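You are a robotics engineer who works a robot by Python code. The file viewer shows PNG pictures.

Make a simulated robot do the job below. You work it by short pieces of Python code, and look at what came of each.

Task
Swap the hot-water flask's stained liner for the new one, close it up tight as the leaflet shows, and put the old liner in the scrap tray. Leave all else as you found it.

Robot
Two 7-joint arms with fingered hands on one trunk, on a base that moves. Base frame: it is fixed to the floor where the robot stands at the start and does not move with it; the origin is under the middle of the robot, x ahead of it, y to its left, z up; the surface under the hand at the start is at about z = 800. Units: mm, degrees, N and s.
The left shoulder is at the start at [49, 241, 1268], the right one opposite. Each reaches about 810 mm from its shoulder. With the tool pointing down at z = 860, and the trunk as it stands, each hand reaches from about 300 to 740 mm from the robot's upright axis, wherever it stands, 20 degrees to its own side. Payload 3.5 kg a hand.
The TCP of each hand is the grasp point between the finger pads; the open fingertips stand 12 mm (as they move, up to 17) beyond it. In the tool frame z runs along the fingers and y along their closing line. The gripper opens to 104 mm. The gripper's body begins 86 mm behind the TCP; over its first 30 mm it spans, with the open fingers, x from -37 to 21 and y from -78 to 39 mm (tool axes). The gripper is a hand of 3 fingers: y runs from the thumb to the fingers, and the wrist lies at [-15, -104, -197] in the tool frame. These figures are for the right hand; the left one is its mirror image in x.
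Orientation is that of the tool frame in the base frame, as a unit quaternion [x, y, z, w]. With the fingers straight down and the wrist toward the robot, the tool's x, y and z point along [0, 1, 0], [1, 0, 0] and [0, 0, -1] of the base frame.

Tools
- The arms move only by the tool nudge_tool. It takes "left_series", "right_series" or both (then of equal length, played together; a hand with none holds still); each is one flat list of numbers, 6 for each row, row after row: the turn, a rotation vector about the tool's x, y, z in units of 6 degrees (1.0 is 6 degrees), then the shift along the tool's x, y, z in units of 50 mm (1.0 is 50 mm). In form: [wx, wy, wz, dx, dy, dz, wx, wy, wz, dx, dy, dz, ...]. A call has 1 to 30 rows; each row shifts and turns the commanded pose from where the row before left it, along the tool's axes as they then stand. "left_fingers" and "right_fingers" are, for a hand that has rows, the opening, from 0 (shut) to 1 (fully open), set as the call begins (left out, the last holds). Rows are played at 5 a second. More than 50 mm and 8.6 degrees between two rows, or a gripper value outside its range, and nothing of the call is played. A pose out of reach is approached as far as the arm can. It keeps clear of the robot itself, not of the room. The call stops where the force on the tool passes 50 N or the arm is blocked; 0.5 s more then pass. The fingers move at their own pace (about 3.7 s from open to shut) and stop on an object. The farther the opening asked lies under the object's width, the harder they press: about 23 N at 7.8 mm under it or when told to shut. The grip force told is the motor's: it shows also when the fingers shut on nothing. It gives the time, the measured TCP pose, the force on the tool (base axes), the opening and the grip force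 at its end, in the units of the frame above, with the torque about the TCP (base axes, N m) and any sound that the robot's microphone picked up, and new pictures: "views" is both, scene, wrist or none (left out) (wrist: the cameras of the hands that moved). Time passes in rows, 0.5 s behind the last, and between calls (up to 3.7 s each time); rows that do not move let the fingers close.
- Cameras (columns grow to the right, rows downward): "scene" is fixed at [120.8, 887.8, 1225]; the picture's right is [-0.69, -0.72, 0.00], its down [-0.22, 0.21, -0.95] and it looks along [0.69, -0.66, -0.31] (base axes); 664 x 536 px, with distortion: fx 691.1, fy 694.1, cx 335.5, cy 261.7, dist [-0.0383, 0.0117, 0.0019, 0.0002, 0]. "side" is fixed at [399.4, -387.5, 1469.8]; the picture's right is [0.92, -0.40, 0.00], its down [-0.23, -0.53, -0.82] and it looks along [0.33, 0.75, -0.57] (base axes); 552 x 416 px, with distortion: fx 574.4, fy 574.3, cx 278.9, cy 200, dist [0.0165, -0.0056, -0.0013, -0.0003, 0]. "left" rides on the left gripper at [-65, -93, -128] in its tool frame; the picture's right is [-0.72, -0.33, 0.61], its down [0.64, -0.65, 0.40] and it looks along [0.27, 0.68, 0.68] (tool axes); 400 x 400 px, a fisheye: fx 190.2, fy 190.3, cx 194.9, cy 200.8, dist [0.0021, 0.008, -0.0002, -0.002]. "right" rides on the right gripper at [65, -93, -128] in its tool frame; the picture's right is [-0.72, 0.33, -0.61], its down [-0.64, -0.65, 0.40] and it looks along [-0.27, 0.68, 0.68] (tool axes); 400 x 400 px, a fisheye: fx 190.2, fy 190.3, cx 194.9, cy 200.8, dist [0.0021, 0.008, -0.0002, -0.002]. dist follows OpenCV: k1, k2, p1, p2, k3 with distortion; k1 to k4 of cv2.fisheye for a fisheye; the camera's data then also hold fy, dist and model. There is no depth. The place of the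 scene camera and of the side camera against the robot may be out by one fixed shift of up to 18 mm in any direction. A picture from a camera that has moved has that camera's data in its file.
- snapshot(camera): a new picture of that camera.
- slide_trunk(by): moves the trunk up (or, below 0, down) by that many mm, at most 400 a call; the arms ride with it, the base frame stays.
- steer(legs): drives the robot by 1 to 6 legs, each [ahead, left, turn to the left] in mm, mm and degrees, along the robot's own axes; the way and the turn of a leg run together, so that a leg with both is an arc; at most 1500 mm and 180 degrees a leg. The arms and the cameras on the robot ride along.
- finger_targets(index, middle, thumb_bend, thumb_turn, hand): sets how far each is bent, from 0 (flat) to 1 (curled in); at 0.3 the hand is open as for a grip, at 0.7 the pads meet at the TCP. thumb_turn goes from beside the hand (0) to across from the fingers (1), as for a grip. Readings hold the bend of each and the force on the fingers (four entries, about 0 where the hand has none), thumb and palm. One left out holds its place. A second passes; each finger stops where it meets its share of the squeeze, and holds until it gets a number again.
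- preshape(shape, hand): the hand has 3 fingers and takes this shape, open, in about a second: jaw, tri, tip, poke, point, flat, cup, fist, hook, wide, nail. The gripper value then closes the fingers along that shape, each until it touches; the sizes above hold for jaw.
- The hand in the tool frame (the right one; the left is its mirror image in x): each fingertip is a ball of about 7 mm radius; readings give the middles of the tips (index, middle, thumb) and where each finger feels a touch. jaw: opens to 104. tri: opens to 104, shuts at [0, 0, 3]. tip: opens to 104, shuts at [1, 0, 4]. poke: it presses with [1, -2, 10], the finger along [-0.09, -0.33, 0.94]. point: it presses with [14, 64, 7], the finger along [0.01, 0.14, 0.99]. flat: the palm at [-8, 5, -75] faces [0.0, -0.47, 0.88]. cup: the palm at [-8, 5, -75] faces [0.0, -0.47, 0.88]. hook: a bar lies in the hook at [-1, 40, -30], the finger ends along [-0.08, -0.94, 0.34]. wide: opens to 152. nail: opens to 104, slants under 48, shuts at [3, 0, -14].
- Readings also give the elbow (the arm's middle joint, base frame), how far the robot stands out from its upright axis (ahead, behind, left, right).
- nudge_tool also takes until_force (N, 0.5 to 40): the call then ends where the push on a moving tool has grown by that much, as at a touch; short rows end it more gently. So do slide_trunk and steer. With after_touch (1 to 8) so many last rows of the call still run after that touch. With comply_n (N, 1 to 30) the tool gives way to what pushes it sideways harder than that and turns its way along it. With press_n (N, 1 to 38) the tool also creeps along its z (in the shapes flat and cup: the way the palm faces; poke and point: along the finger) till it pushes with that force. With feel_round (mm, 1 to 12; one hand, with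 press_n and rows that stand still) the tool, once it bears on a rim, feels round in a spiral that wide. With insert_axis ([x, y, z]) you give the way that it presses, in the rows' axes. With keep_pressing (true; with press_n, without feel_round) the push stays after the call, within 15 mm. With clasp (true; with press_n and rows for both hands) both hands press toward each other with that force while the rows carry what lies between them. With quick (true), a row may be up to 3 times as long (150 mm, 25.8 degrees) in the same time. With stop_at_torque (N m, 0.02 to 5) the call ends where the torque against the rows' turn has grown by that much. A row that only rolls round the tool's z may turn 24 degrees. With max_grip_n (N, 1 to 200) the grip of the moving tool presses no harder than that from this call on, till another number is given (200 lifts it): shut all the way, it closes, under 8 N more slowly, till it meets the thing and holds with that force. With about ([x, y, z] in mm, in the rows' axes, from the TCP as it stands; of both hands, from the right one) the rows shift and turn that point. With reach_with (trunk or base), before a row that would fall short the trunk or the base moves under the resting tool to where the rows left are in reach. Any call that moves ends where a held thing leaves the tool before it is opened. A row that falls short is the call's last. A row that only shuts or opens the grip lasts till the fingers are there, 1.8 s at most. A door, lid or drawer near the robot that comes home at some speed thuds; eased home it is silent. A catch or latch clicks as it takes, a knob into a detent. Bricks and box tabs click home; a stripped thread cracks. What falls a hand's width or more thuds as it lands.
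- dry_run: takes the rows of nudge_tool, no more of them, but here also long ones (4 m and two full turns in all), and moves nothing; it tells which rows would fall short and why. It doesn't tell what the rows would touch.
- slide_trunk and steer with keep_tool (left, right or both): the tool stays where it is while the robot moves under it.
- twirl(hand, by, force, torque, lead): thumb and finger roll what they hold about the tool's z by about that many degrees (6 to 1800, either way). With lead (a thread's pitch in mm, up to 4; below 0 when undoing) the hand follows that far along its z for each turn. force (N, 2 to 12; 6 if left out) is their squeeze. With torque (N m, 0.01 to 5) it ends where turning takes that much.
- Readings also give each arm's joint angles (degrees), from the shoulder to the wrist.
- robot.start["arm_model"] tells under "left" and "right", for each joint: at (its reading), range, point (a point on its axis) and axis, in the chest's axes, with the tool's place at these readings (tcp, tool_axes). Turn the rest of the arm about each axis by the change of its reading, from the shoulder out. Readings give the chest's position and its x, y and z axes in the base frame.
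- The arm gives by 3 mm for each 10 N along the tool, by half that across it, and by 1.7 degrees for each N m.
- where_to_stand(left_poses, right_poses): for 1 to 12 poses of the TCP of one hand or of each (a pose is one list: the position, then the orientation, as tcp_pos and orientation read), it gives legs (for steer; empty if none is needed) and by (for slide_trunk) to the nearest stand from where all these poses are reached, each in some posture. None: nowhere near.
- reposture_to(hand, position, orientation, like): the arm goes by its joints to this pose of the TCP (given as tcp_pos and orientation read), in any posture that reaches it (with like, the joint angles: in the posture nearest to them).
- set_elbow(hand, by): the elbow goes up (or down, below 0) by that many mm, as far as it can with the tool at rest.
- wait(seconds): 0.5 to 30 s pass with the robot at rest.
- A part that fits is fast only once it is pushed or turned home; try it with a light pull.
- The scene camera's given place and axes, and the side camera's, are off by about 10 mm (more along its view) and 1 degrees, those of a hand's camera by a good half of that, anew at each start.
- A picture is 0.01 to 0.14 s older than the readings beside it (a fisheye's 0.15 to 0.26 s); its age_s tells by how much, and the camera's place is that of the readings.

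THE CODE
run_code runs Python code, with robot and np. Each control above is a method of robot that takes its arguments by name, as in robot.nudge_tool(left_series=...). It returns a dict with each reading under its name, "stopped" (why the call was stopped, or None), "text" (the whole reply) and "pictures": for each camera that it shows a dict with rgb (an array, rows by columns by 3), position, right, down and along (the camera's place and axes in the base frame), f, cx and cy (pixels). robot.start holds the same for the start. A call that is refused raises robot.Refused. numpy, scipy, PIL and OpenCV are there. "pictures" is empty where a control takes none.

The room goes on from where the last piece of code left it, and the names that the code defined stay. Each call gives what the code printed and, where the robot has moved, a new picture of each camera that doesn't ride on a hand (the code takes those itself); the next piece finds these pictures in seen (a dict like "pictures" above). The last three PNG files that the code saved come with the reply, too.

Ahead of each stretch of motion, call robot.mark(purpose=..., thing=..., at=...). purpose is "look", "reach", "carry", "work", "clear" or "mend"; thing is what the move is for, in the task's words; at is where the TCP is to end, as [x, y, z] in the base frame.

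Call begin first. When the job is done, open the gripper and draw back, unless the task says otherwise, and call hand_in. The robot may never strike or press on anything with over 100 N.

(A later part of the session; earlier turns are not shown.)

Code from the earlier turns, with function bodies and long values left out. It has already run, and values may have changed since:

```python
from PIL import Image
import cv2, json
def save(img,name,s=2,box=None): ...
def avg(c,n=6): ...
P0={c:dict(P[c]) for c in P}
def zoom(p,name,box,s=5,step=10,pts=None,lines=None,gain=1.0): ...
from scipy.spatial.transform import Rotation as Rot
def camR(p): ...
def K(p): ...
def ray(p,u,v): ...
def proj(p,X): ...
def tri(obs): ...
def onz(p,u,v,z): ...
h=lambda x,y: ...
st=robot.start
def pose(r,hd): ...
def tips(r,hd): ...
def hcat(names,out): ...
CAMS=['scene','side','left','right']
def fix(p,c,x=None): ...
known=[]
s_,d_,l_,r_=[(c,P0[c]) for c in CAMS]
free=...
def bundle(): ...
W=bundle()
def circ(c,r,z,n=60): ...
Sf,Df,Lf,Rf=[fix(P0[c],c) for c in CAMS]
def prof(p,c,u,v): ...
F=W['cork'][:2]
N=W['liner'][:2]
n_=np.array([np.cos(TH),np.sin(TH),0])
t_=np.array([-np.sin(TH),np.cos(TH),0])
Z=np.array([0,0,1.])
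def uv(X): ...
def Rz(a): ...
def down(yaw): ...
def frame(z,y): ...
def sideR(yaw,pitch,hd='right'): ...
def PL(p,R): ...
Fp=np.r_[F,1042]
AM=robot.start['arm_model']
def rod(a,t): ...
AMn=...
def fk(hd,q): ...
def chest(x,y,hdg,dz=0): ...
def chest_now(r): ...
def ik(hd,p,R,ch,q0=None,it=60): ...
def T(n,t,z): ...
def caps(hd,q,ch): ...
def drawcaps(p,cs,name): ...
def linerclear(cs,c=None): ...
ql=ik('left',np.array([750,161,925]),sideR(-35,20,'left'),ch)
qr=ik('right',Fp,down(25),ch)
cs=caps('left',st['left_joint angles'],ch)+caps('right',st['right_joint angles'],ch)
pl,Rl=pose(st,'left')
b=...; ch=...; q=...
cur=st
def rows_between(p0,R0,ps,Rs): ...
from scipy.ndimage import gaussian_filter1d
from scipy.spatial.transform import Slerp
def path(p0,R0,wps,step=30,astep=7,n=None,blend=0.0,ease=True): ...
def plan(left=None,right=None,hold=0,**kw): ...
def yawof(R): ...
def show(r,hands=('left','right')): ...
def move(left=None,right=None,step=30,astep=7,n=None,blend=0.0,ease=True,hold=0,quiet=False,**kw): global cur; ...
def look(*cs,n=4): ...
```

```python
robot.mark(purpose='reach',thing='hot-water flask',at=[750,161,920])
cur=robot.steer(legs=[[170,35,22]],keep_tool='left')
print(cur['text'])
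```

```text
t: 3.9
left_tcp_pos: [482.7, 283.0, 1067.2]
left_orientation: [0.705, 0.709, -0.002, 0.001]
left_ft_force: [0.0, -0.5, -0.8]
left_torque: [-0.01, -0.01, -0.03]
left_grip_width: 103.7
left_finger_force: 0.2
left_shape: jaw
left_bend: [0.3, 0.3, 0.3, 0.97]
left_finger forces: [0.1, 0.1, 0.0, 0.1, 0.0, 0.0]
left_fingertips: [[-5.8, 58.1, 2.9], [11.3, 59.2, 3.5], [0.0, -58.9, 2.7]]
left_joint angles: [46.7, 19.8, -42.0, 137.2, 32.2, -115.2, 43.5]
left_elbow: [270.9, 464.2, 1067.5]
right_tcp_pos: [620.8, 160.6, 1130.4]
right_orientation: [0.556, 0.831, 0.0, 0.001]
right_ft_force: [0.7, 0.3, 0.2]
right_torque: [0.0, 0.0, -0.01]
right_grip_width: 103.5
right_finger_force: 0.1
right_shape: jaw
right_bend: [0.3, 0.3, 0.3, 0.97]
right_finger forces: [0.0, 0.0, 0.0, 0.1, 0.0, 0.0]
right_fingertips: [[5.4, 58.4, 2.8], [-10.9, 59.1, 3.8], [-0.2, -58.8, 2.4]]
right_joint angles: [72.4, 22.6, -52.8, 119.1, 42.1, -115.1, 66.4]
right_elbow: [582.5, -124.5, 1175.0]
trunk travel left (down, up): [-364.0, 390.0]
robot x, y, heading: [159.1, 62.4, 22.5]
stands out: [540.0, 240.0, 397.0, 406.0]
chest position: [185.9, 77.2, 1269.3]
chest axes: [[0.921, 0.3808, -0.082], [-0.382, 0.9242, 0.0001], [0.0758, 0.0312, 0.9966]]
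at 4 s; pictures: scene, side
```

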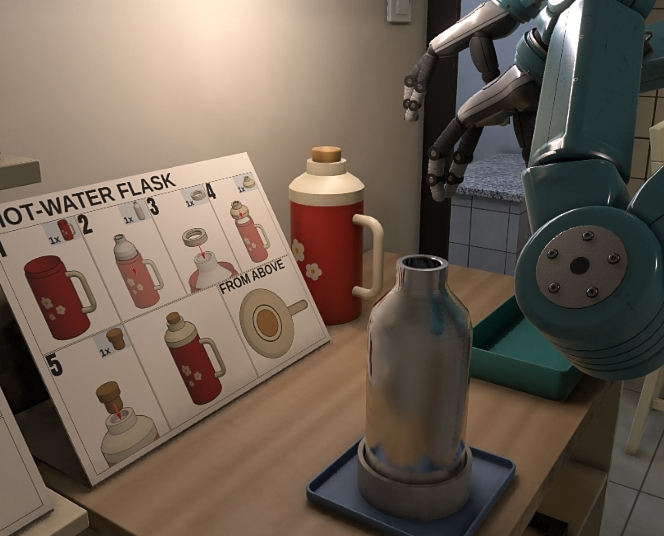

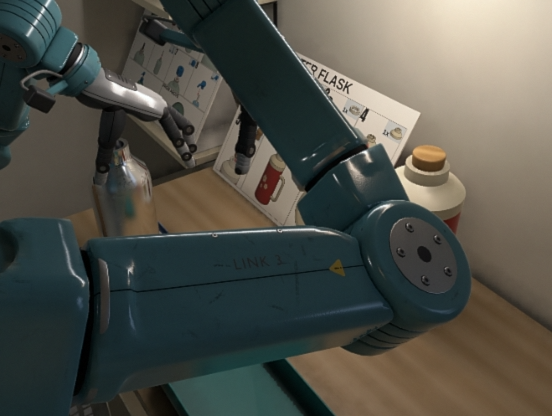

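```python
P1={c:avg(c,4) for c in CAMS};r1=cur
G={c:fix(P1[c],c) for c in CAMS}
tl1,tr1=tips(cur,'left'),tips(cur,'right')
pr=[(22,1067),(30,1051),(30,1033),(57.5,1012),(57.5,992),(54,808)]
zoom(G['scene'],'a1.png',(390,70,470,150),7,pts=proj(G['scene'],tr1),gain=1.5)
zoom(G['side'],'a2.png',(80,120,270,190),6,pts=proj(G['side'],np.r_[tl1,tr1]),lines=[proj(G['side'],circ(N,22.7,1036.6))],gain=1.5)
hcat(['a1.png','a2.png'],'a.png')
print(proj(G['scene'],tr1),proj(G['side'],np.r_[tl1,tr1]))
print({k:proj(G['right'],W[k])[0] for k in W})
zoom(G['right'],'b.png',(0,0,400,400),3,pts=proj(G['right'],list(W.values())),lines=[proj(G['right'],circ(F,r,z)) for r,z in pr])
```

```text
[[409.52 117.24]
 [412.78 116.65]
 [502.46 119.96]] [[190.16 163.68]
 [187.41 158.01]
 [100.27 180.08]
 [309.41 132.25]
 [319.73 137.16]
 [242.71 169.29]]
{'cork': array([238.22, 189.51]), 'liner': array([-28.59, 135.69]), 'c1': array([ 87.21, 272.75]), 'c2': array([ 40.19, 317.28]), 'c3': array([181.1 , 351.33]), 'c4': array([149.9 , 397.47]), 'lb': array([134.21, 218.53]), 'lt': array([223.42, 142.5 ]), 'lb2': array([ 54.97, 113.66]), 'tfr': array([244.97, 273.28]), 'tnr': array([172.43, 412.03]), 'hr1': array([194.33, 220.18]), 'hr2': array([167.22, 234.97])}
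at 4 s; pictures: a.png, b.png
```

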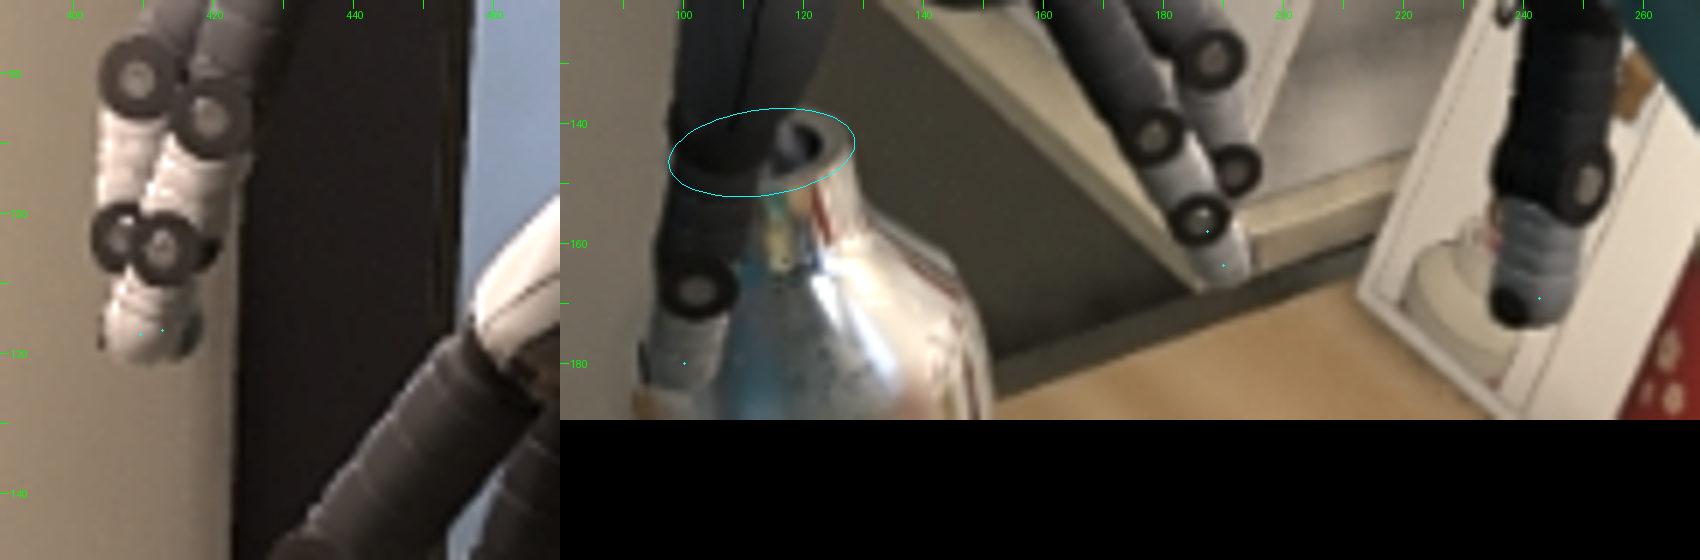

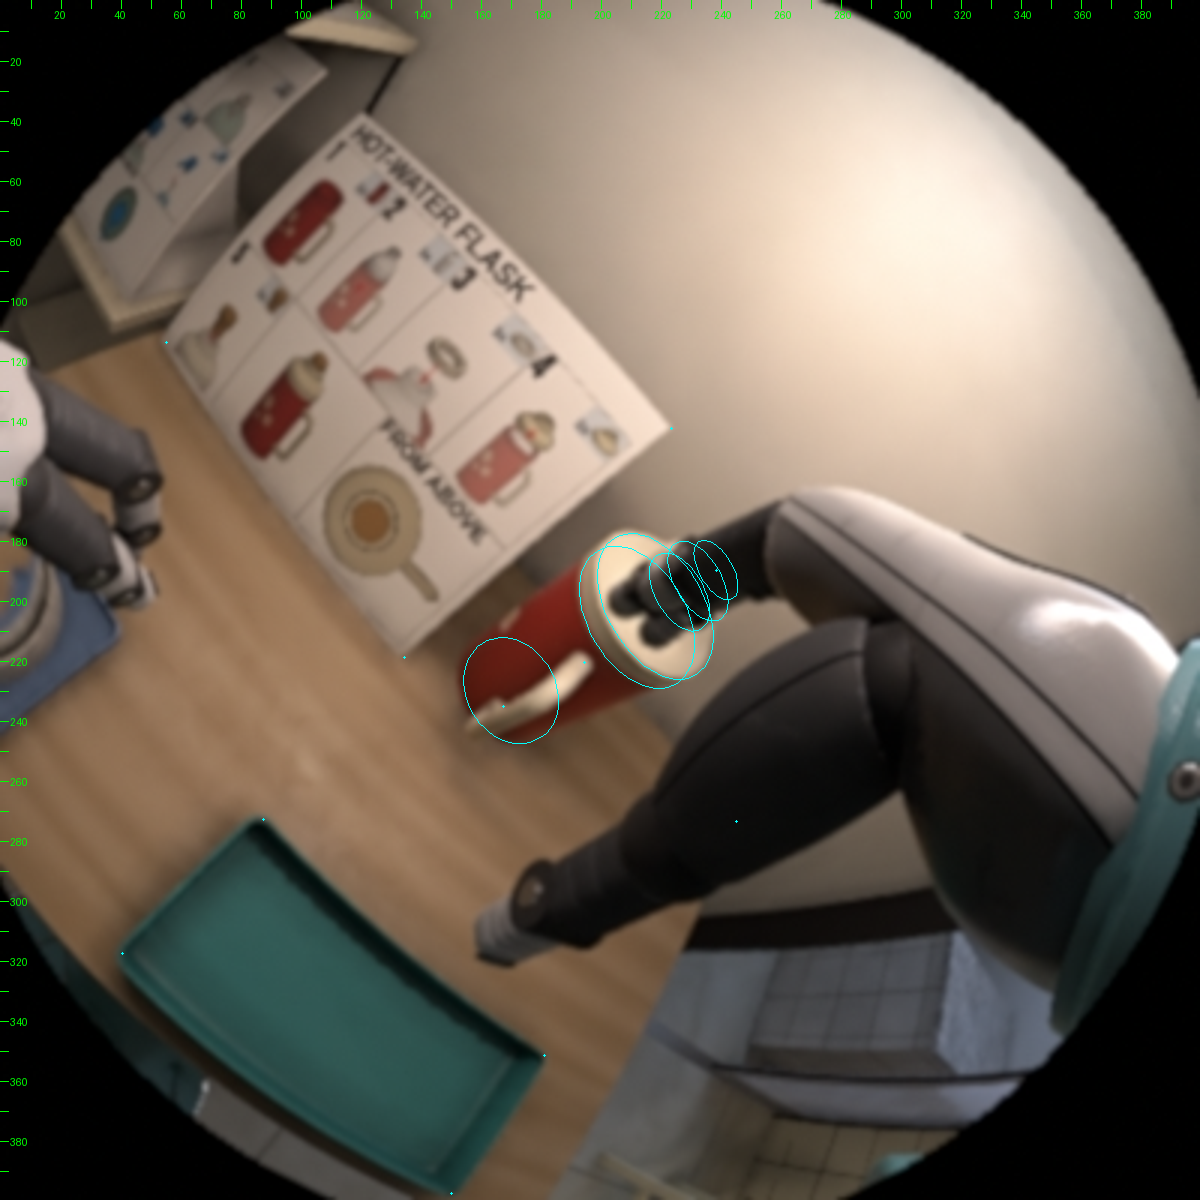

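```python
r1_=('right',P1['right']);h3=lambda x,y:(x/3-.5,y/3-.5)
free['lb'].append((*r1_,*h3(402,655)));free['lt'].append((*r1_,*h3(672,425)));free['lb2'].append((*r1_,*h3(163,342)))
free['hr1'].append((*r1_,*h3(583,660)));free['c1'].append((*r1_,*h3(259,817)));free['c2'].append((*r1_,*h3(120,955)));free['c3'].append((*r1_,*h3(544,1057)))
known+= [('scene',P1['scene'],409,117,tr1[0],1),('side',P1['side'],190.5,163.5,tl1[0],1),('side',P1['side'],100,179.5,tl1[2],1),('side',P1['side'],241.5,168,tr1[2],1)]
free['liner'][2]=(*d_,113.3,145.3)
W=bundle()
for k in W: print(k,W[k],uv(W[k]))
F=W['cork'][:2].copy();N=W['liner'][:2].copy()
Sf,Df,Lf,Rf=[fix(P0[c],c) for c in CAMS]
# handle bar: vertical line seen in scene and side
def vline(obs):
    A=[];b=[]
    for p,u,v in obs:
        o,d=ray(p,u,v);m=np.array([-d[1],d[0]]);m/=np.linalg.norm(m);A.append(m);b.append(m@o[:2])
    x=np.linalg.lstsq(np.array(A),np.array(b),rcond=None)[0];return x,np.array(A)@x-b
HB,e=vline([(Sf,377.7,260),(Df,361,262),(Lf,230,134),(Rf,111.5,119)]);print('bar',HB,e)
def ik0(hd,p,R,ch,q): return ik(hd,p,R,ch,q,it=6)
def sim(hd,wps,**kw):
    ps,Rs=path(*pose(cur,hd),wps,**kw);q=np.array(cur[hd+'_joint angles']);ch=chest_now(cur)
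    for i,(p,R) in enumerate(zip(ps,Rs)):
        q,e,mg,el=ik0(hd,p,R,ch,q)
        if i%2==0 or i==len(ps)-1: print(hd,p.round(),q.round(),round(e,1),el.round(),linerclear(caps(hd,q,ch)))
RH=sideR(-33,18,'left');zH=RH.apply([0,0,1])
pH=np.r_[HB,918]+3*zH
rad=np.r_[(F-HB)/np.linalg.norm(F-HB),0];print(rad)
preH=pH-55*zH
wl=[([590,240,1000],Slerp([0,1],Rot.concatenate([pose(cur,'left')[1],RH]))(0.6)),(preH,RH)];wr=[(np.r_[F,1110],down(20))]
sim('left',wl);sim('right',wr)
print(robot.dry_run(**plan(wl,wr,blend=1))['text'])
```

```text
scene [ 26.14   1.99 -15.84  -0.26   0.16   0.73]
side [-14.03   4.11   8.77   0.44  -0.34  -0.27]
left [ 2.43 -2.75 -5.58 -0.4   0.38  0.65]
right [-0.96 -4.82  8.19  0.54 -0.39 -0.08]
rms 0.6970172545177639 2.4931083893619643
cork [ 848.5   171.79 1065.72] [865.71  -0.82]
liner [ 459.16  422.31 1036.59] [534.13 322.3 ]
c1 [576.08 193.32 846.94] [603.06  74.59]
c2 [438.47 167.25 841.38] [463.01  76.48]
c3 [633.13 -88.75 845.34] [ 602.73 -213.2 ]
c4 [ 493.33 -116.75  846.21] [ 460.15 -212.76]
lb [763.92 249.98 806.74] [798.42  92.66]
lt [ 907.09  277.7  1068.17] [944.24  91.28]
lb2 [676.17 656.36 811.66] [793.45 508.38]
tfr [1017.35 -123.68  809.52] [ 972.27 -324.03]
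tnr [ 492.69 -244.63  798.84] [ 434.03 -337.94]
hr1 [794.29 166.48 968.64] [811.54   4.78]
hr2 [795.21 166.32 853.25] [812.41   4.45]
bar [751.09 162.81] [ 0.61  0.5  -0.61 -0.1 ]
[1.   0.09 0.  ]
left [ 490.  280. 1063.] [  45.   20.  -41.  137.   31. -112.   45.] 0.0 [ 267.  464. 1060.] 102
left [ 516.  270. 1046.] [  37.   20.  -40.  135.   23. -101.   50.] 0.0 [ 241.  453. 1035.] 103
left [ 542.  259. 1030.] [ 30.  19. -39. 132.  16. -89.  56.] 0.0 [ 215.  435. 1013.] 98
left [ 569.  249. 1013.] [ 23.  16. -38. 127.   8. -76.  63.] 0.0 [192. 409. 994.] 82
left [598. 237. 996.] [ 16.  10. -36. 120.  -1. -63.  71.] 0.0 [176. 373. 979.] 78
left [642. 218. 972.] [ 13.   1. -34. 107. -11. -47.  80.] 0.0 [179. 321. 972.] 73
left [686. 200. 947.] [ 11. -12. -28.  90. -25. -29.  90.] 0.0 [195. 257. 980.] 90
left [710. 190. 934.] [ 11. -22. -19.  78. -36. -17.  97.] 0.0 [212. 215. 997.] 111
right [ 635.  161. 1129.] [  73.   23.  -53.  117.   42. -113.   65.] 0.0 [ 585. -125. 1176.] 282
right [ 688.  164. 1124.] [  74.   25.  -53.  106.   41. -105.   58.] 0.0 [ 587. -131. 1182.] 296
right [ 741.  166. 1120.] [ 75.  24. -53.  95.  40. -98.  51.] 0.0 [ 589. -127. 1189.] 312
right [ 793.  169. 1115.] [ 78.  22. -53.  80.  40. -90.  43.] 0.0 [ 591. -113. 1200.] 334
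right [ 839.  171. 1111.] [ 81.  18. -53.  65.  40. -83.  36.] 0.0 [ 591.  -92. 1215.] 359
right [ 848.  172. 1110.] [ 82.  17. -53.  61.  40. -81.  35.] 0.0 [ 591.  -86. 1219.] 364
every row is in reach
left fingertips at the last pose, as now bent (base frame): [[744.0, 236.0, 939.0], [741.0, 239.0, 923.0], [679.0, 139.0, 934.0]]
right fingertips at the last pose, as now bent (base frame): [[901.0, 198.0, 1107.0], [908.0, 182.0, 1106.0], [793.0, 152.0, 1108.0]]
at 4 s; pictures: scene, side
```

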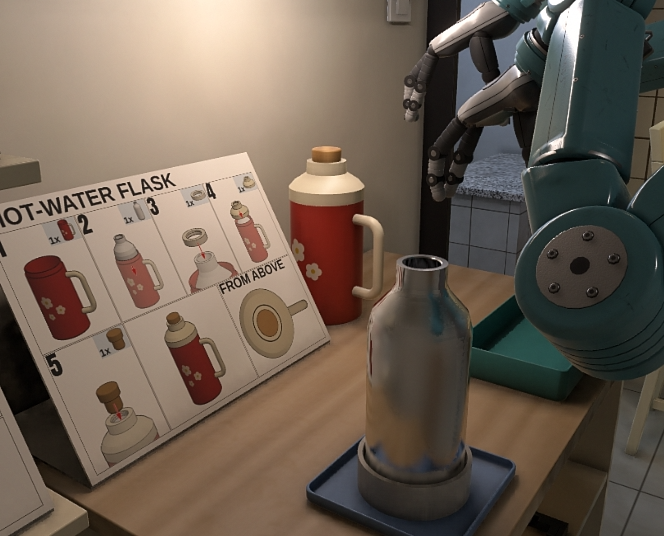

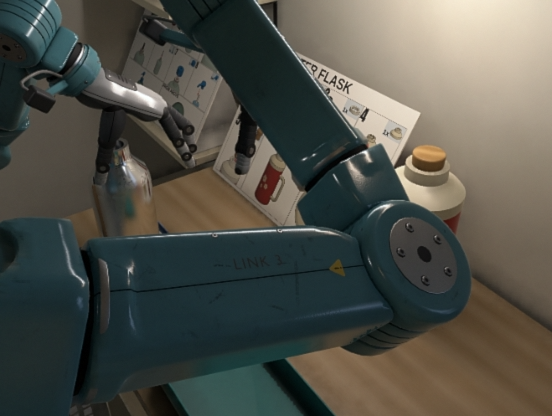

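```python
robot.mark(purpose='reach',thing='flask handle and cork',at=[float(x) for x in pH])
move(wl,wr,blend=1,left_fingers=0.42,right_fingers=0.62)
P2={c:avg(c,4) for c in CAMS};r2=cur
G={c:fix(P2[c],c) for c in CAMS}
pr=[(22,1066),(30,1050),(30,1032),(57.5,1011),(57.5,991),(54,807)]
def ov(p): return [proj(p,circ(F,r,z)) for r,z in pr]+[proj(p,np.linspace(np.r_[HB,865],np.r_[HB,950],8))]
zoom(G['left'],'a.png',(0,0,400,400),3,lines=ov(G['left']),pts=proj(G['left'],np.r_[tips(cur,'left'),tips(cur,'right')]))
zoom(G['right'],'b.png',(0,0,400,400),3,lines=ov(G['right']),pts=proj(G['right'],np.r_[tips(cur,'left'),tips(cur,'right')]))
zoom(G['scene'],'c.png',(270,80,440,280),5,pts=proj(G['scene'],np.r_[tips(cur,'left'),tips(cur,'right')]))
```

```text
t 8.2 stopped: None {"left joints allow a turn about the tool's z of": [30.0, -50.0], "right joints allow a turn about the tool's z of": [50.0, -50.0]}
  left [705.6 188.9 934.7] z [0.8, -0.514, -0.309] yaw 57.2 F [-0.3  0.   0.2] T [ 0.   -0.01 -0.07] w 43.4 g 0.0 [0.1 0.1 0.  0.1 0.1 0. ]
     q [ 26.1  -0.6 -51.8  78.7 -46.3 -37.5 144.9] el [237.8 330.3 996.3] tips [[-5.7, 30.0, 3.9], [11.2, 28.3, 4.5], [0.0, -29.8, 2.5]]
  right [ 848.2  170.6 1110.3] z [-0.009, 0.004, -1.0] yaw 20.1 F [-0.1  1.6  0. ] T [-0.01  0.02  0.  ] w 64.7 g 0.0 [0.  0.  0.  0.  0.1 0. ]
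     q [ 83.9  18.1 -57.8  60.5  44.1 -79.1  36.2] el [ 588.8  -91.5 1229. ] tips [[6.3, 39.7, 4.1], [-10.9, 39.6, 4.1], [0.3, -40.3, 2.5]]
at 8 s; pictures: scene, side, a.png, b.png, c.png
```

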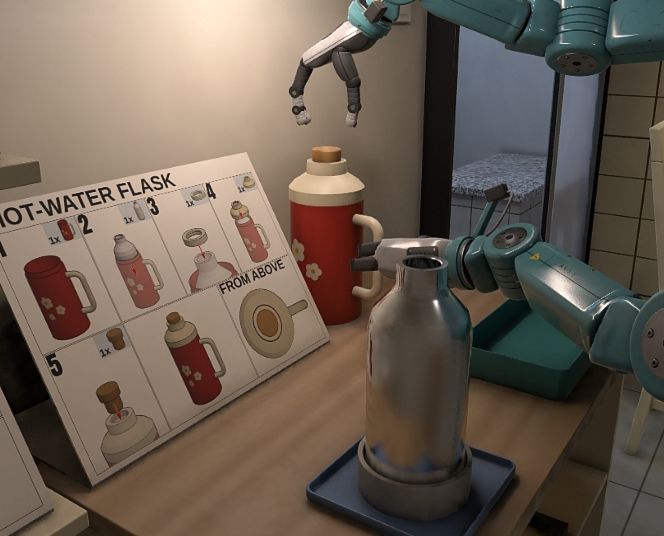

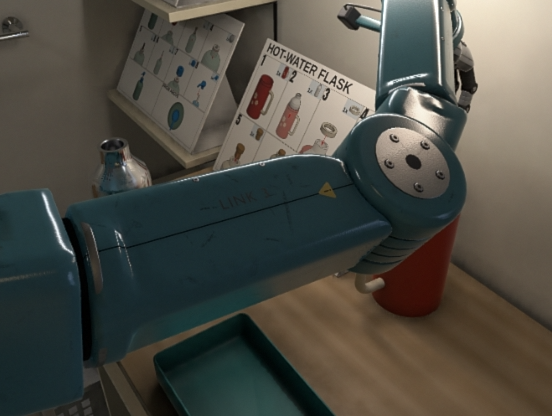

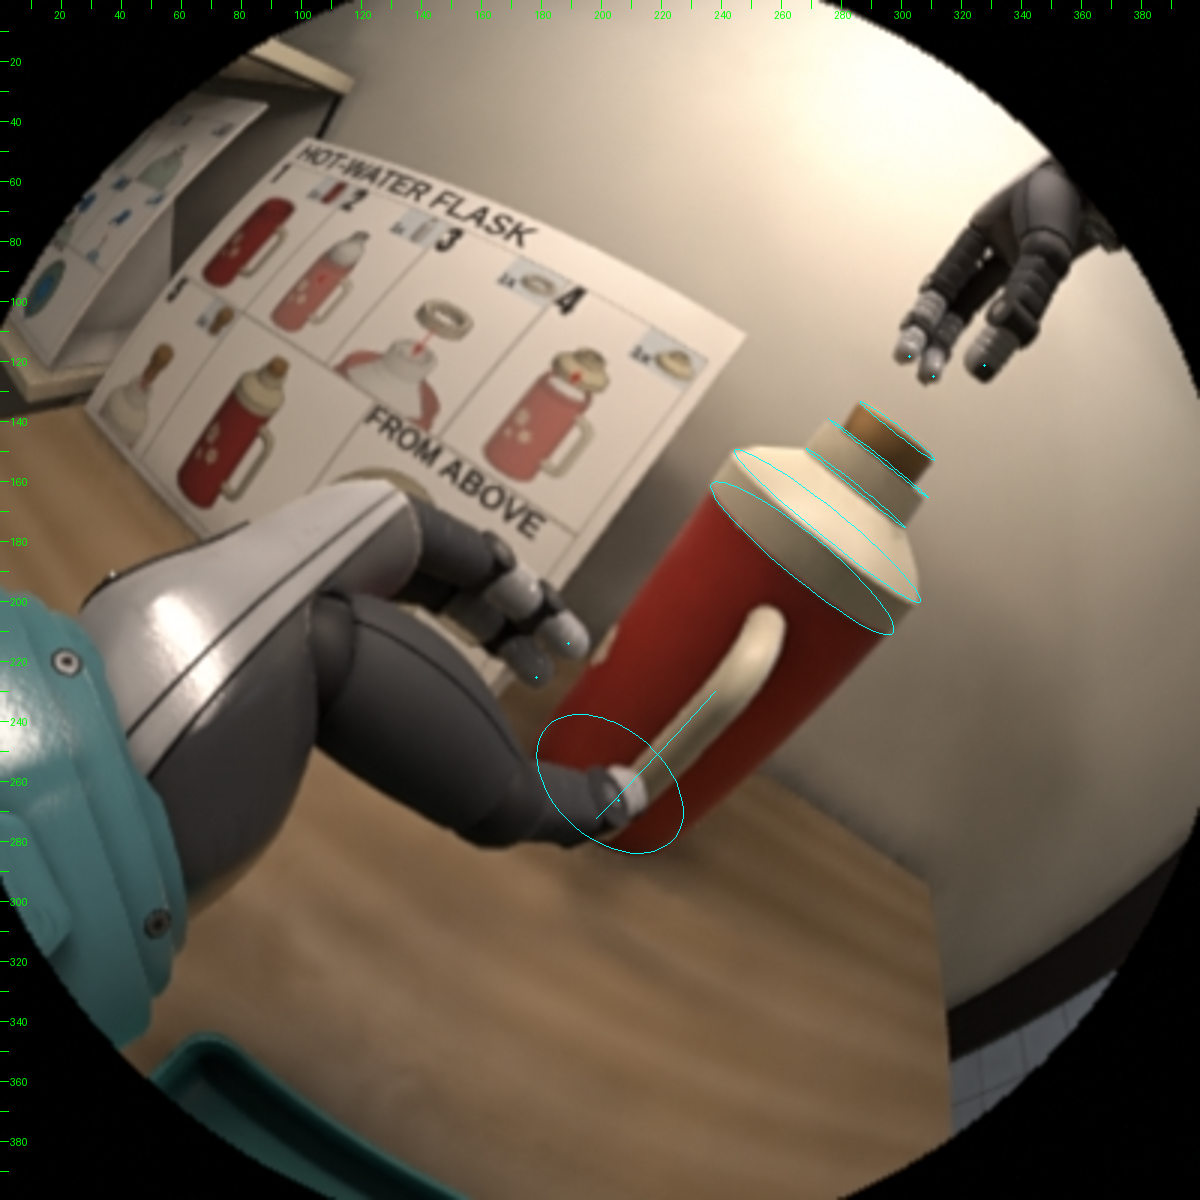

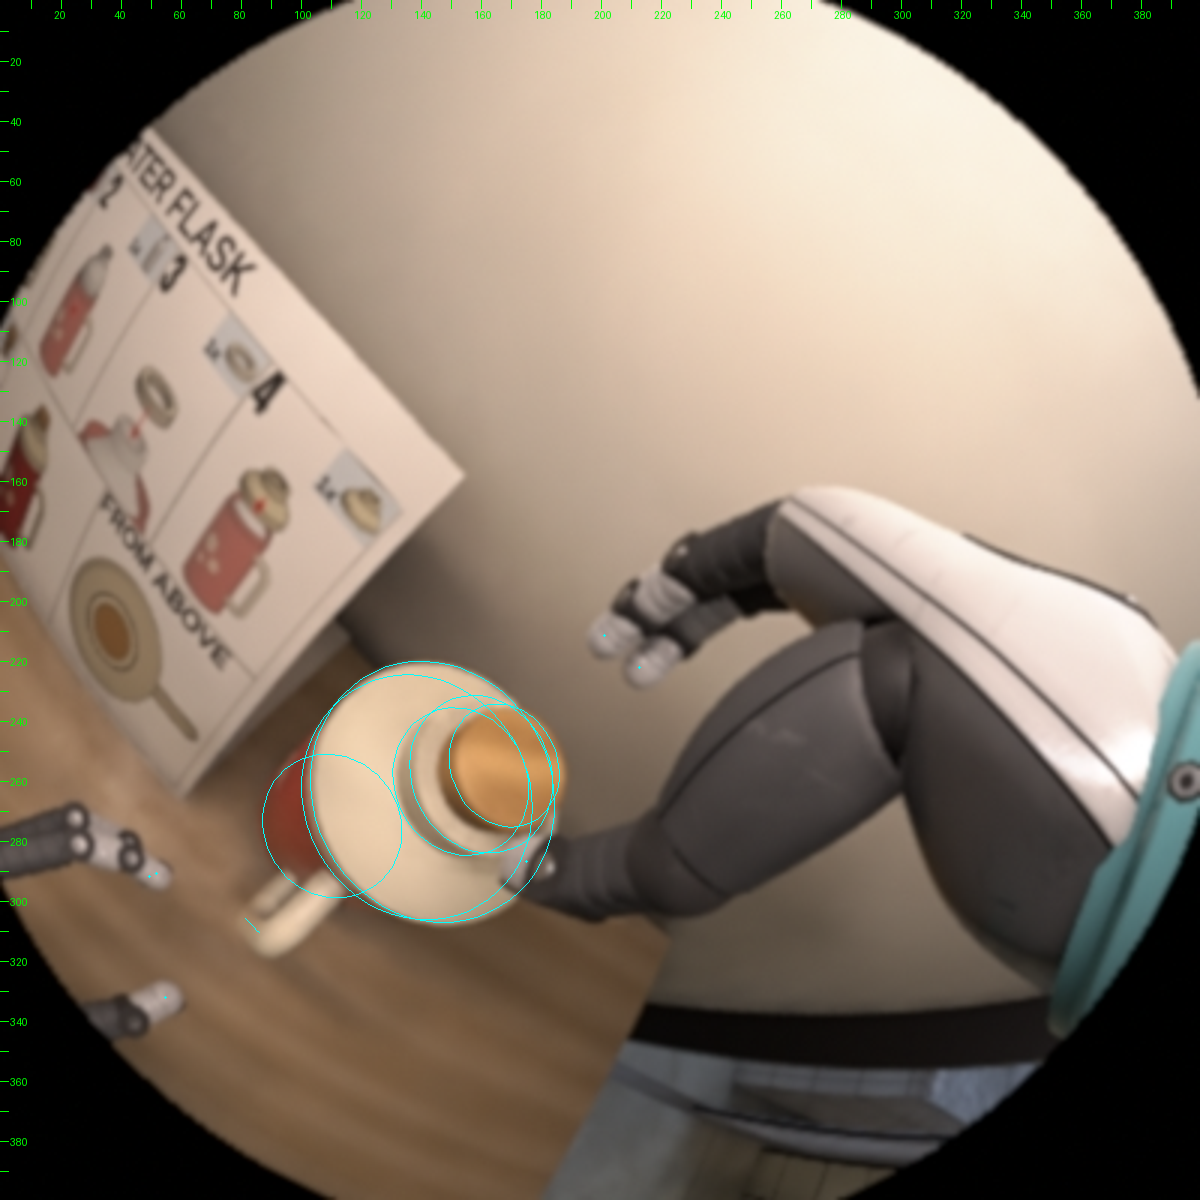

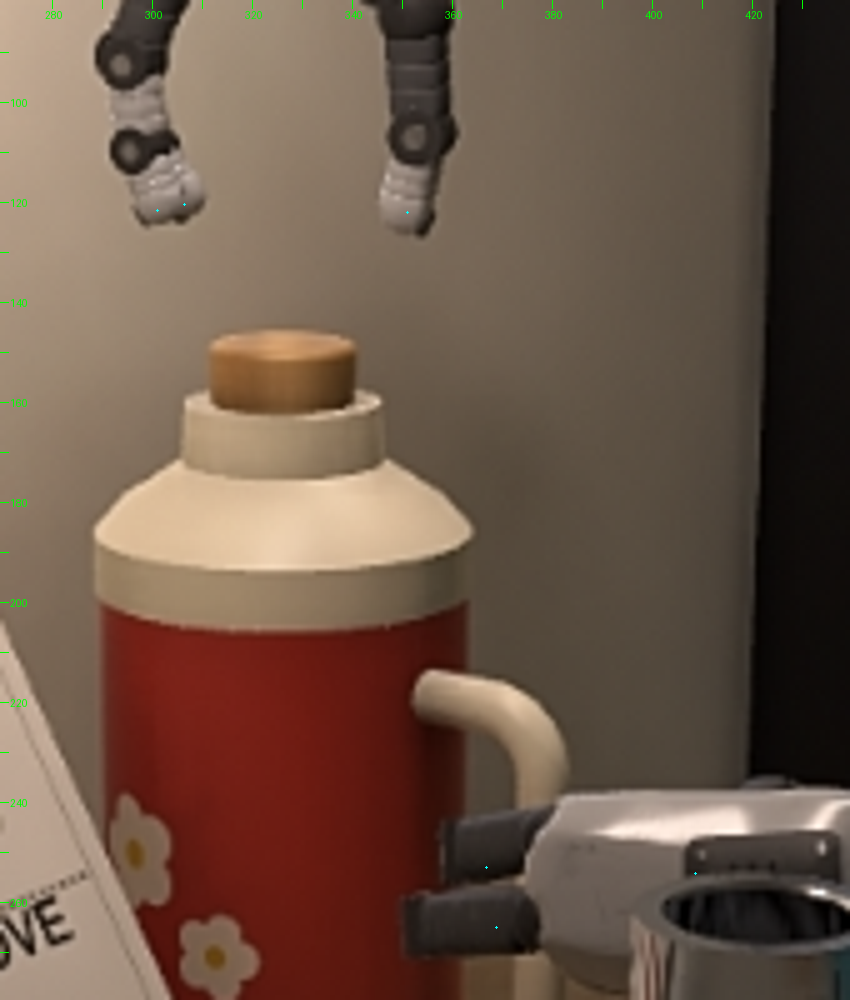

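```python
l2_=('left',P2['left']);r2_=('right',P2['right']);tl2,tr2=tips(cur,'left'),tips(cur,'right')
free['cork']+=[(*l2_,*h3(897,431)),(*r2_,*h3(508,767))]
free['lt']+=[(*l2_,*h3(748,333)),(*r2_,*h3(467,476))]
free['lb']+=[(*r2_,*h3(180,800))]
free['lb2']+=[(*l2_,*h3(85,408))]
free['hr1']+=[(*l2_,*h3(767,622))]
free['tfr']+=[(*l2_,*h3(929,886)),(*r2_,*h3(670,935))]
free['c3']+=[(*l2_,*h3(200,1030))]
known+=[(*l2_,*h3(907,353),tr2[0],.7),(*l2_,*h3(930,372),tr2[1],.7),(*l2_,*h3(982,366),tr2[2],.7),(*l2_,*h3(571,641),tl2[0],1),(*l2_,*h3(537,673),tl2[1],1),
(*r2_,*h3(604,640),tr2[0],1),(*r2_,*h3(641,672),tr2[1],1),(*r2_,*h3(170,998),tl2[2],1),('scene',P2['scene'],301,120.3,tr2[0],.6),('scene',P2['scene'],350.5,121.7,tr2[2],.6)]
W=bundle()
for k in W: print(k,W[k],uv(W[k]))
F=W['cork'][:2].copy();N=W['liner'][:2].copy()
Sf,Df,Lf,Rf=[fix(P0[c],c) for c in CAMS];G={c:fix(P2[c],c) for c in CAMS}
HB,e=vline([(Sf,377.7,260),(Df,361,262),(G['left'],*h3(685,740)),(G['left'],*h3(685,740))]);print('bar',HB,e)
zoom(G['left'],'a1.png',(190,100,350,290),5,lines=ov(G['left']),pts=proj(G['left'],np.r_[tl2,tr2]))
zoom(G['right'],'a2.png',(70,190,230,330),5,lines=ov(G['right']),pts=proj(G['right'],np.r_[tl2,tr2]))
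hcat(['a1.png','a2.png'],'a.png')
zoom(G['side'],'b.png',(80,120,160,190),8,lines=[proj(G['side'],circ(N,22.7,W['liner'][2]))])
```

```text
scene [ 26.22  -1.12 -16.85  -0.5    0.16   0.78]
side [-13.04   3.6    7.77   0.39  -0.41  -0.09]
left [ 2.95 -3.69 -7.09 -0.65  0.27  0.97]
right [-1.31 -6.3   7.26  0.3  -0.36 -0.02]
rms 27.99446032424558 366.55045951346165
cork [ 848.44  171.22 1065.29] [865.54  -1.37]
liner [ 458.5   423.13 1037.52] [533.65 323.22]
c1 [575.43 193.98 846.11] [602.55  75.36]
c2 [437.38 168.14 841.17] [462.12  77.57]
c3 [637.86 -90.59 836.48] [ 607.   -215.95]
c4 [ 492.23 -116.62  844.43] [ 459.1  -212.41]
lb [762.83 249.98 806.06] [797.36  92.87]
lt [ 908.35  277.04 1067.39] [945.35  90.38]
lb2 [675.7  657.21 811.67] [793.16 509.31]
tfr [1032.07 -128.68  800.72] [ 985.7  -331.86]
tnr [ 492.05 -245.71  796.25] [ 433.19 -338.88]
hr1 [794.37 165.53 967.8 ] [811.43   3.83]
hr2 [795.24 166.53 851.74] [812.47   4.64]
bar [750.97 159.56] [-1.58 -1.34  0.91  0.91]
at 8 s; pictures: a.png, b.png
```

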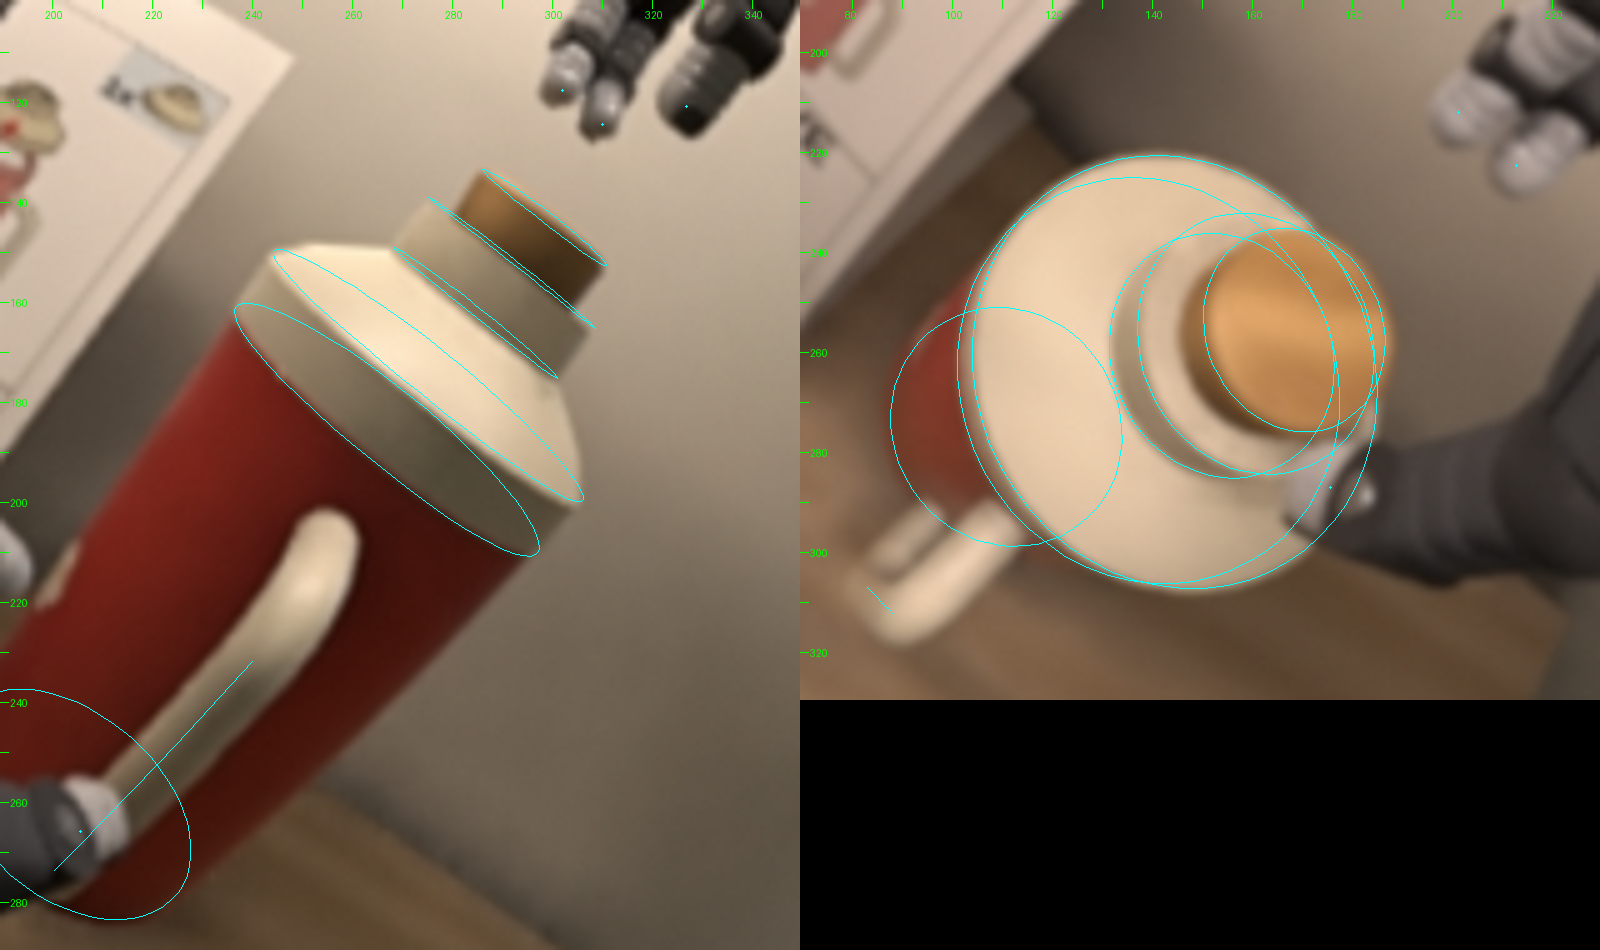

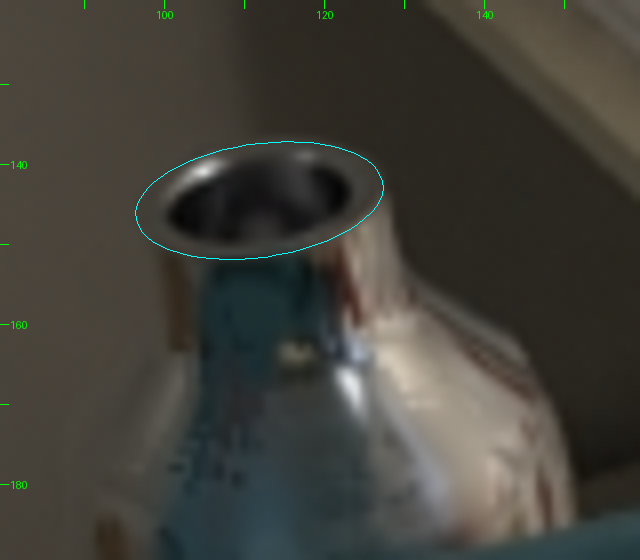

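```python
free['c3'].pop();free['liner'][2]=('side',P2['side'],112,144.7)
W=bundle();F=W['cork'][:2].copy();N=W['liner'][:2].copy();print(W['cork'],W['liner'])
HB=np.array([751,159.8]);pH=np.r_[HB,920]+3*zH
Rc=down(20);pc=np.r_[F,1062.5]+Rc.apply([0.7,0,0])
robot.mark(purpose='reach',thing='flask handle and cork',at=[float(x) for x in pc])
move([(pH,RH)],[(pc,Rc)],step=15)
P3={c:avg(c,4) for c in CAMS};G={c:fix(P3[c],c) for c in CAMS}
def views(G,lines=None,s=5):
    tp=np.r_[tips(cur,'left'),tips(cur,'right')]
    c=proj(G['left'],np.r_[F,1020])[0].astype(int)
    zoom(G['left'],'a1.png',(c[0]-90,c[1]-90,c[0]+70,c[1]+90),s,pts=proj(G['left'],tp),lines=lines(G['left']) if lines else None)
    zoom(G['scene'],'a2.png',(270,100,400,280),s,pts=proj(G['scene'],tp),lines=lines(G['scene']) if lines else None)
    hcat(['a1.png','a2.png'],'a.png')
    zoom(G['right'],'b.png',(70,160,270,350),s,pts=proj(G['right'],tp),lines=lines(G['right']) if lines else None)
views(G)
```

```text
scene [ 24.3    0.89 -16.55  -0.37   0.31   0.61]
side [-13.51   3.24   8.17   0.34  -0.36  -0.09]
left [ 2.21 -2.39 -6.21 -0.39  0.45  0.9 ]
right [-1.54 -6.54  6.92  0.22 -0.29 -0.06]
rms 0.8488222549911923 5.673579455814604
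[ 848.37  171.08 1065.23] [ 458.79  423.07 1037.07]
t 9.9 stopped: None {"left joints allow a turn about the tool's z of": [10.0, -130.0], "right joints allow a turn about the tool's z of": [50.0, -50.0]}
  left [757.2 158.  919.1] z [0.8, -0.516, -0.307] yaw 57.1 F [-0.3 -0.1  0.1] T [ 0.   -0.05 -0.02] w 43.4 g 0.1 [0.  0.  0.  0.  0.1 0.1]
     q [ 41.   -7.7 -66.1  55.5 -49.5 -39.  167.3] el [ 309.7  313.8 1038.1] tips [[-5.7, 30.0, 3.9], [11.2, 28.3, 4.5], [0.0, -29.8, 2.5]]
  right [ 847.7  173.1 1062.3] z [0.001, -0.006, -1.0] yaw 20.2 F [0.2 0.  0.2] T [-0.01 -0.01  0.  ] w 64.7 g 0.0 [0.1 0.  0.  0.  0.  0.1]
     q [ 79.1  18.3 -59.4  61.   41.3 -74.5  38. ] el [ 587.4  -92.8 1203.8] tips [[6.3, 39.7, 4.1], [-10.9, 39.6, 4.1], [0.3, -40.3, 2.5]]
at 10 s; pictures: scene, side, a.png, b.png
```

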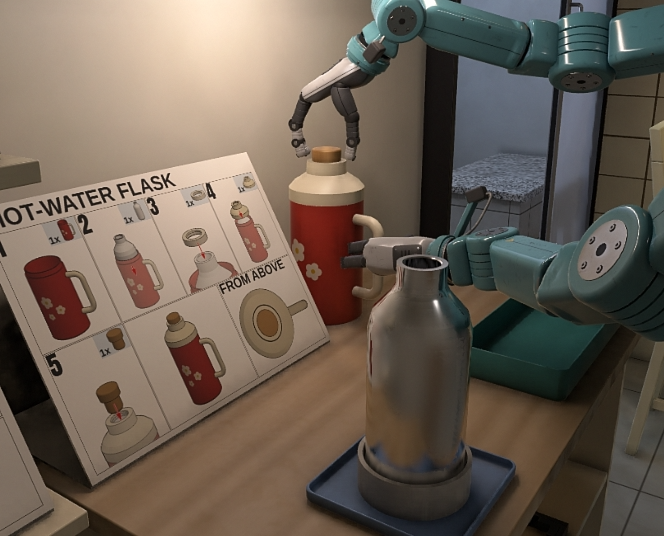

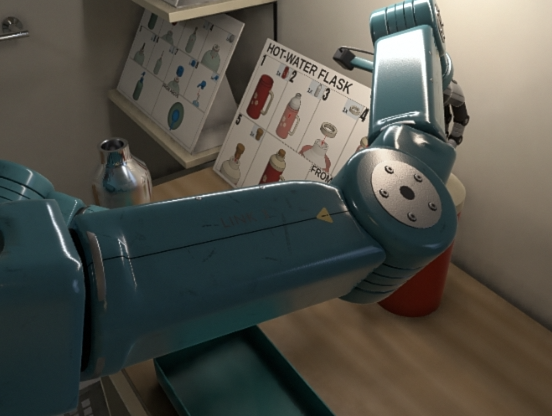

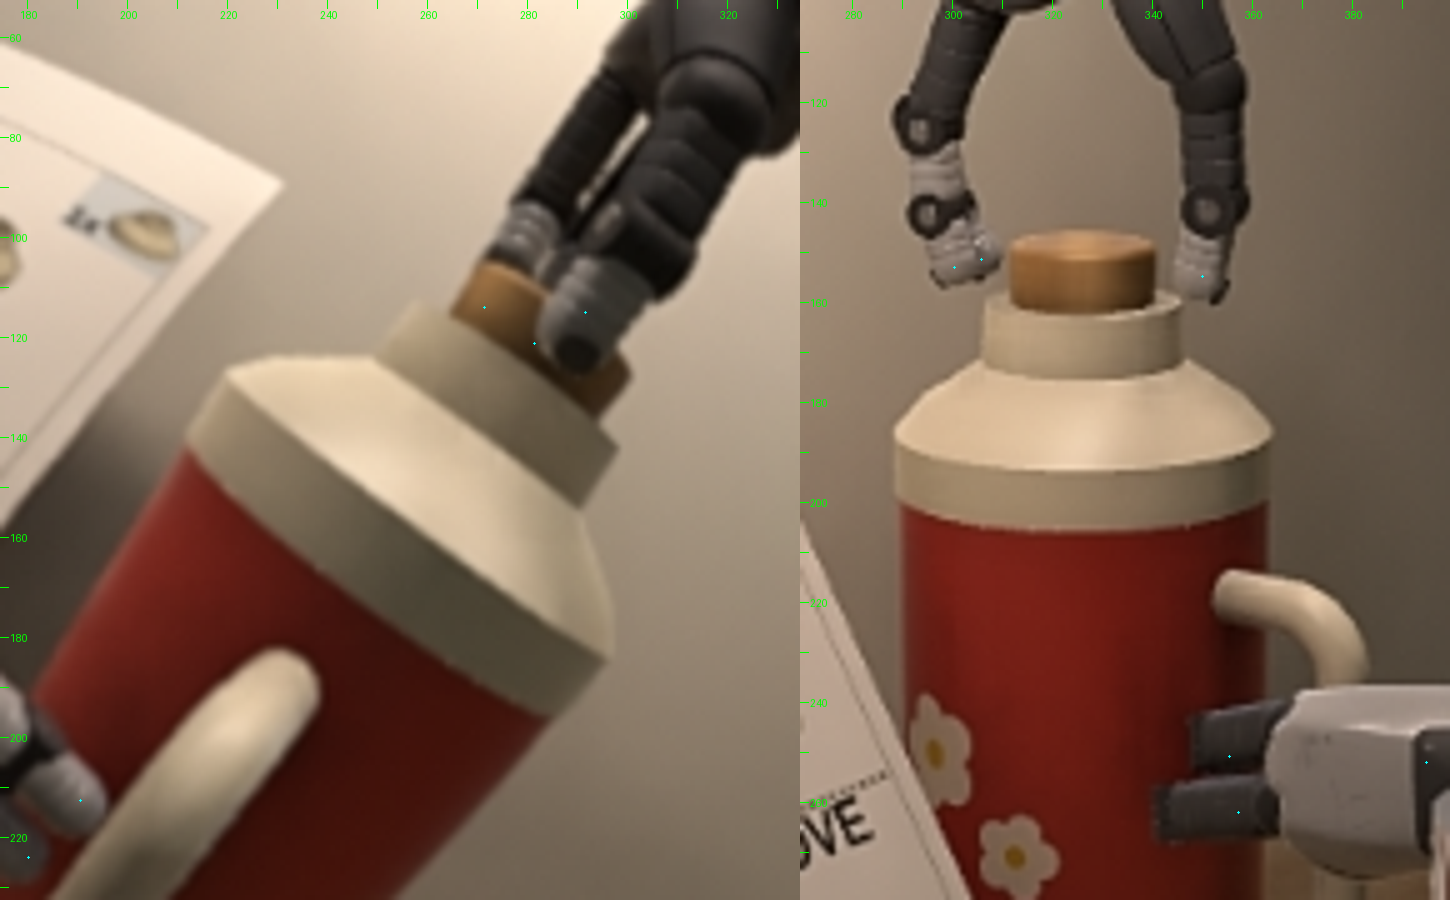

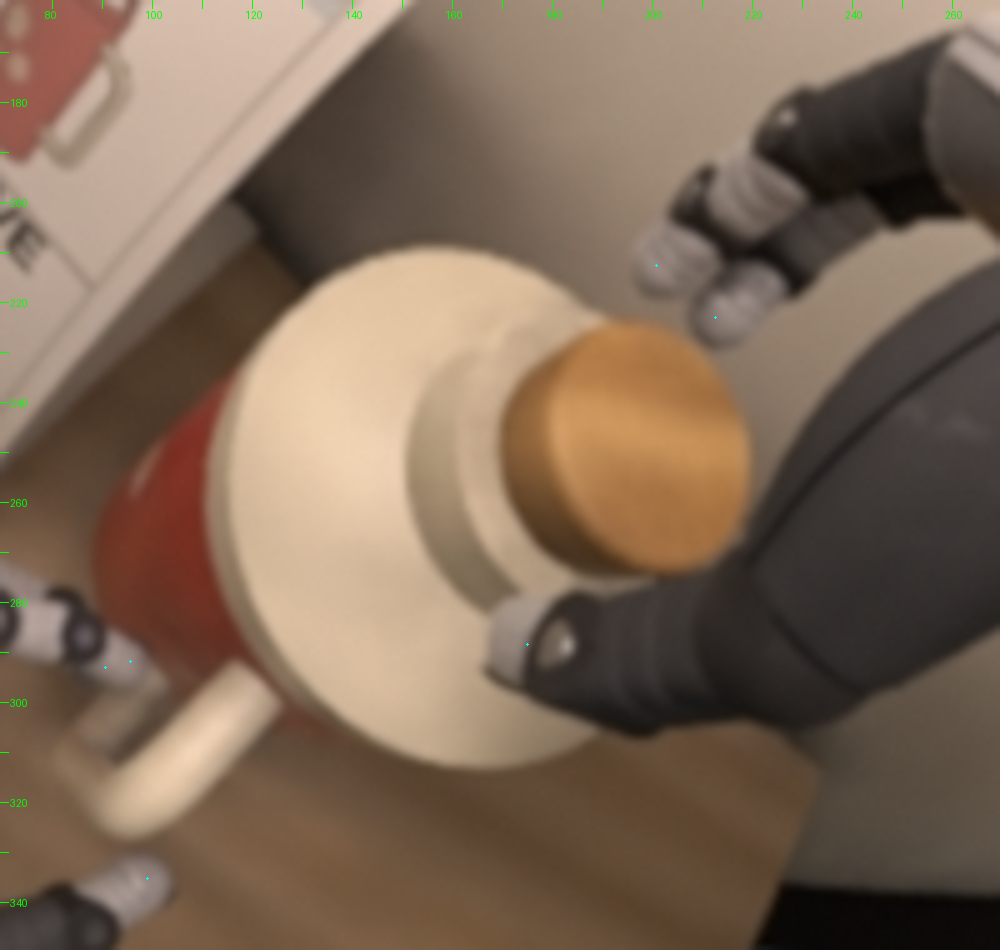

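```python
r=robot.snapshot(camera='left');print(r['text']);print(r.keys())
G={c:fix(avg(c,2),c) for c in CAMS}
zoom(G['left'],'a1.png',(150,170,260,290),7,lines=ov(G['left']),pts=proj(G['left'],tips(cur,'left')))
zoom(G['right'],'a2.png',(50,260,150,360),7,lines=ov(G['right']),pts=proj(G['right'],tips(cur,'left')))
hcat(['a1.png','a2.png'],'a.png')
```

```text
taken
dict_keys(['stopped', 'text', 'taken', 'pictures'])
at 10 s; pictures: a.png
```

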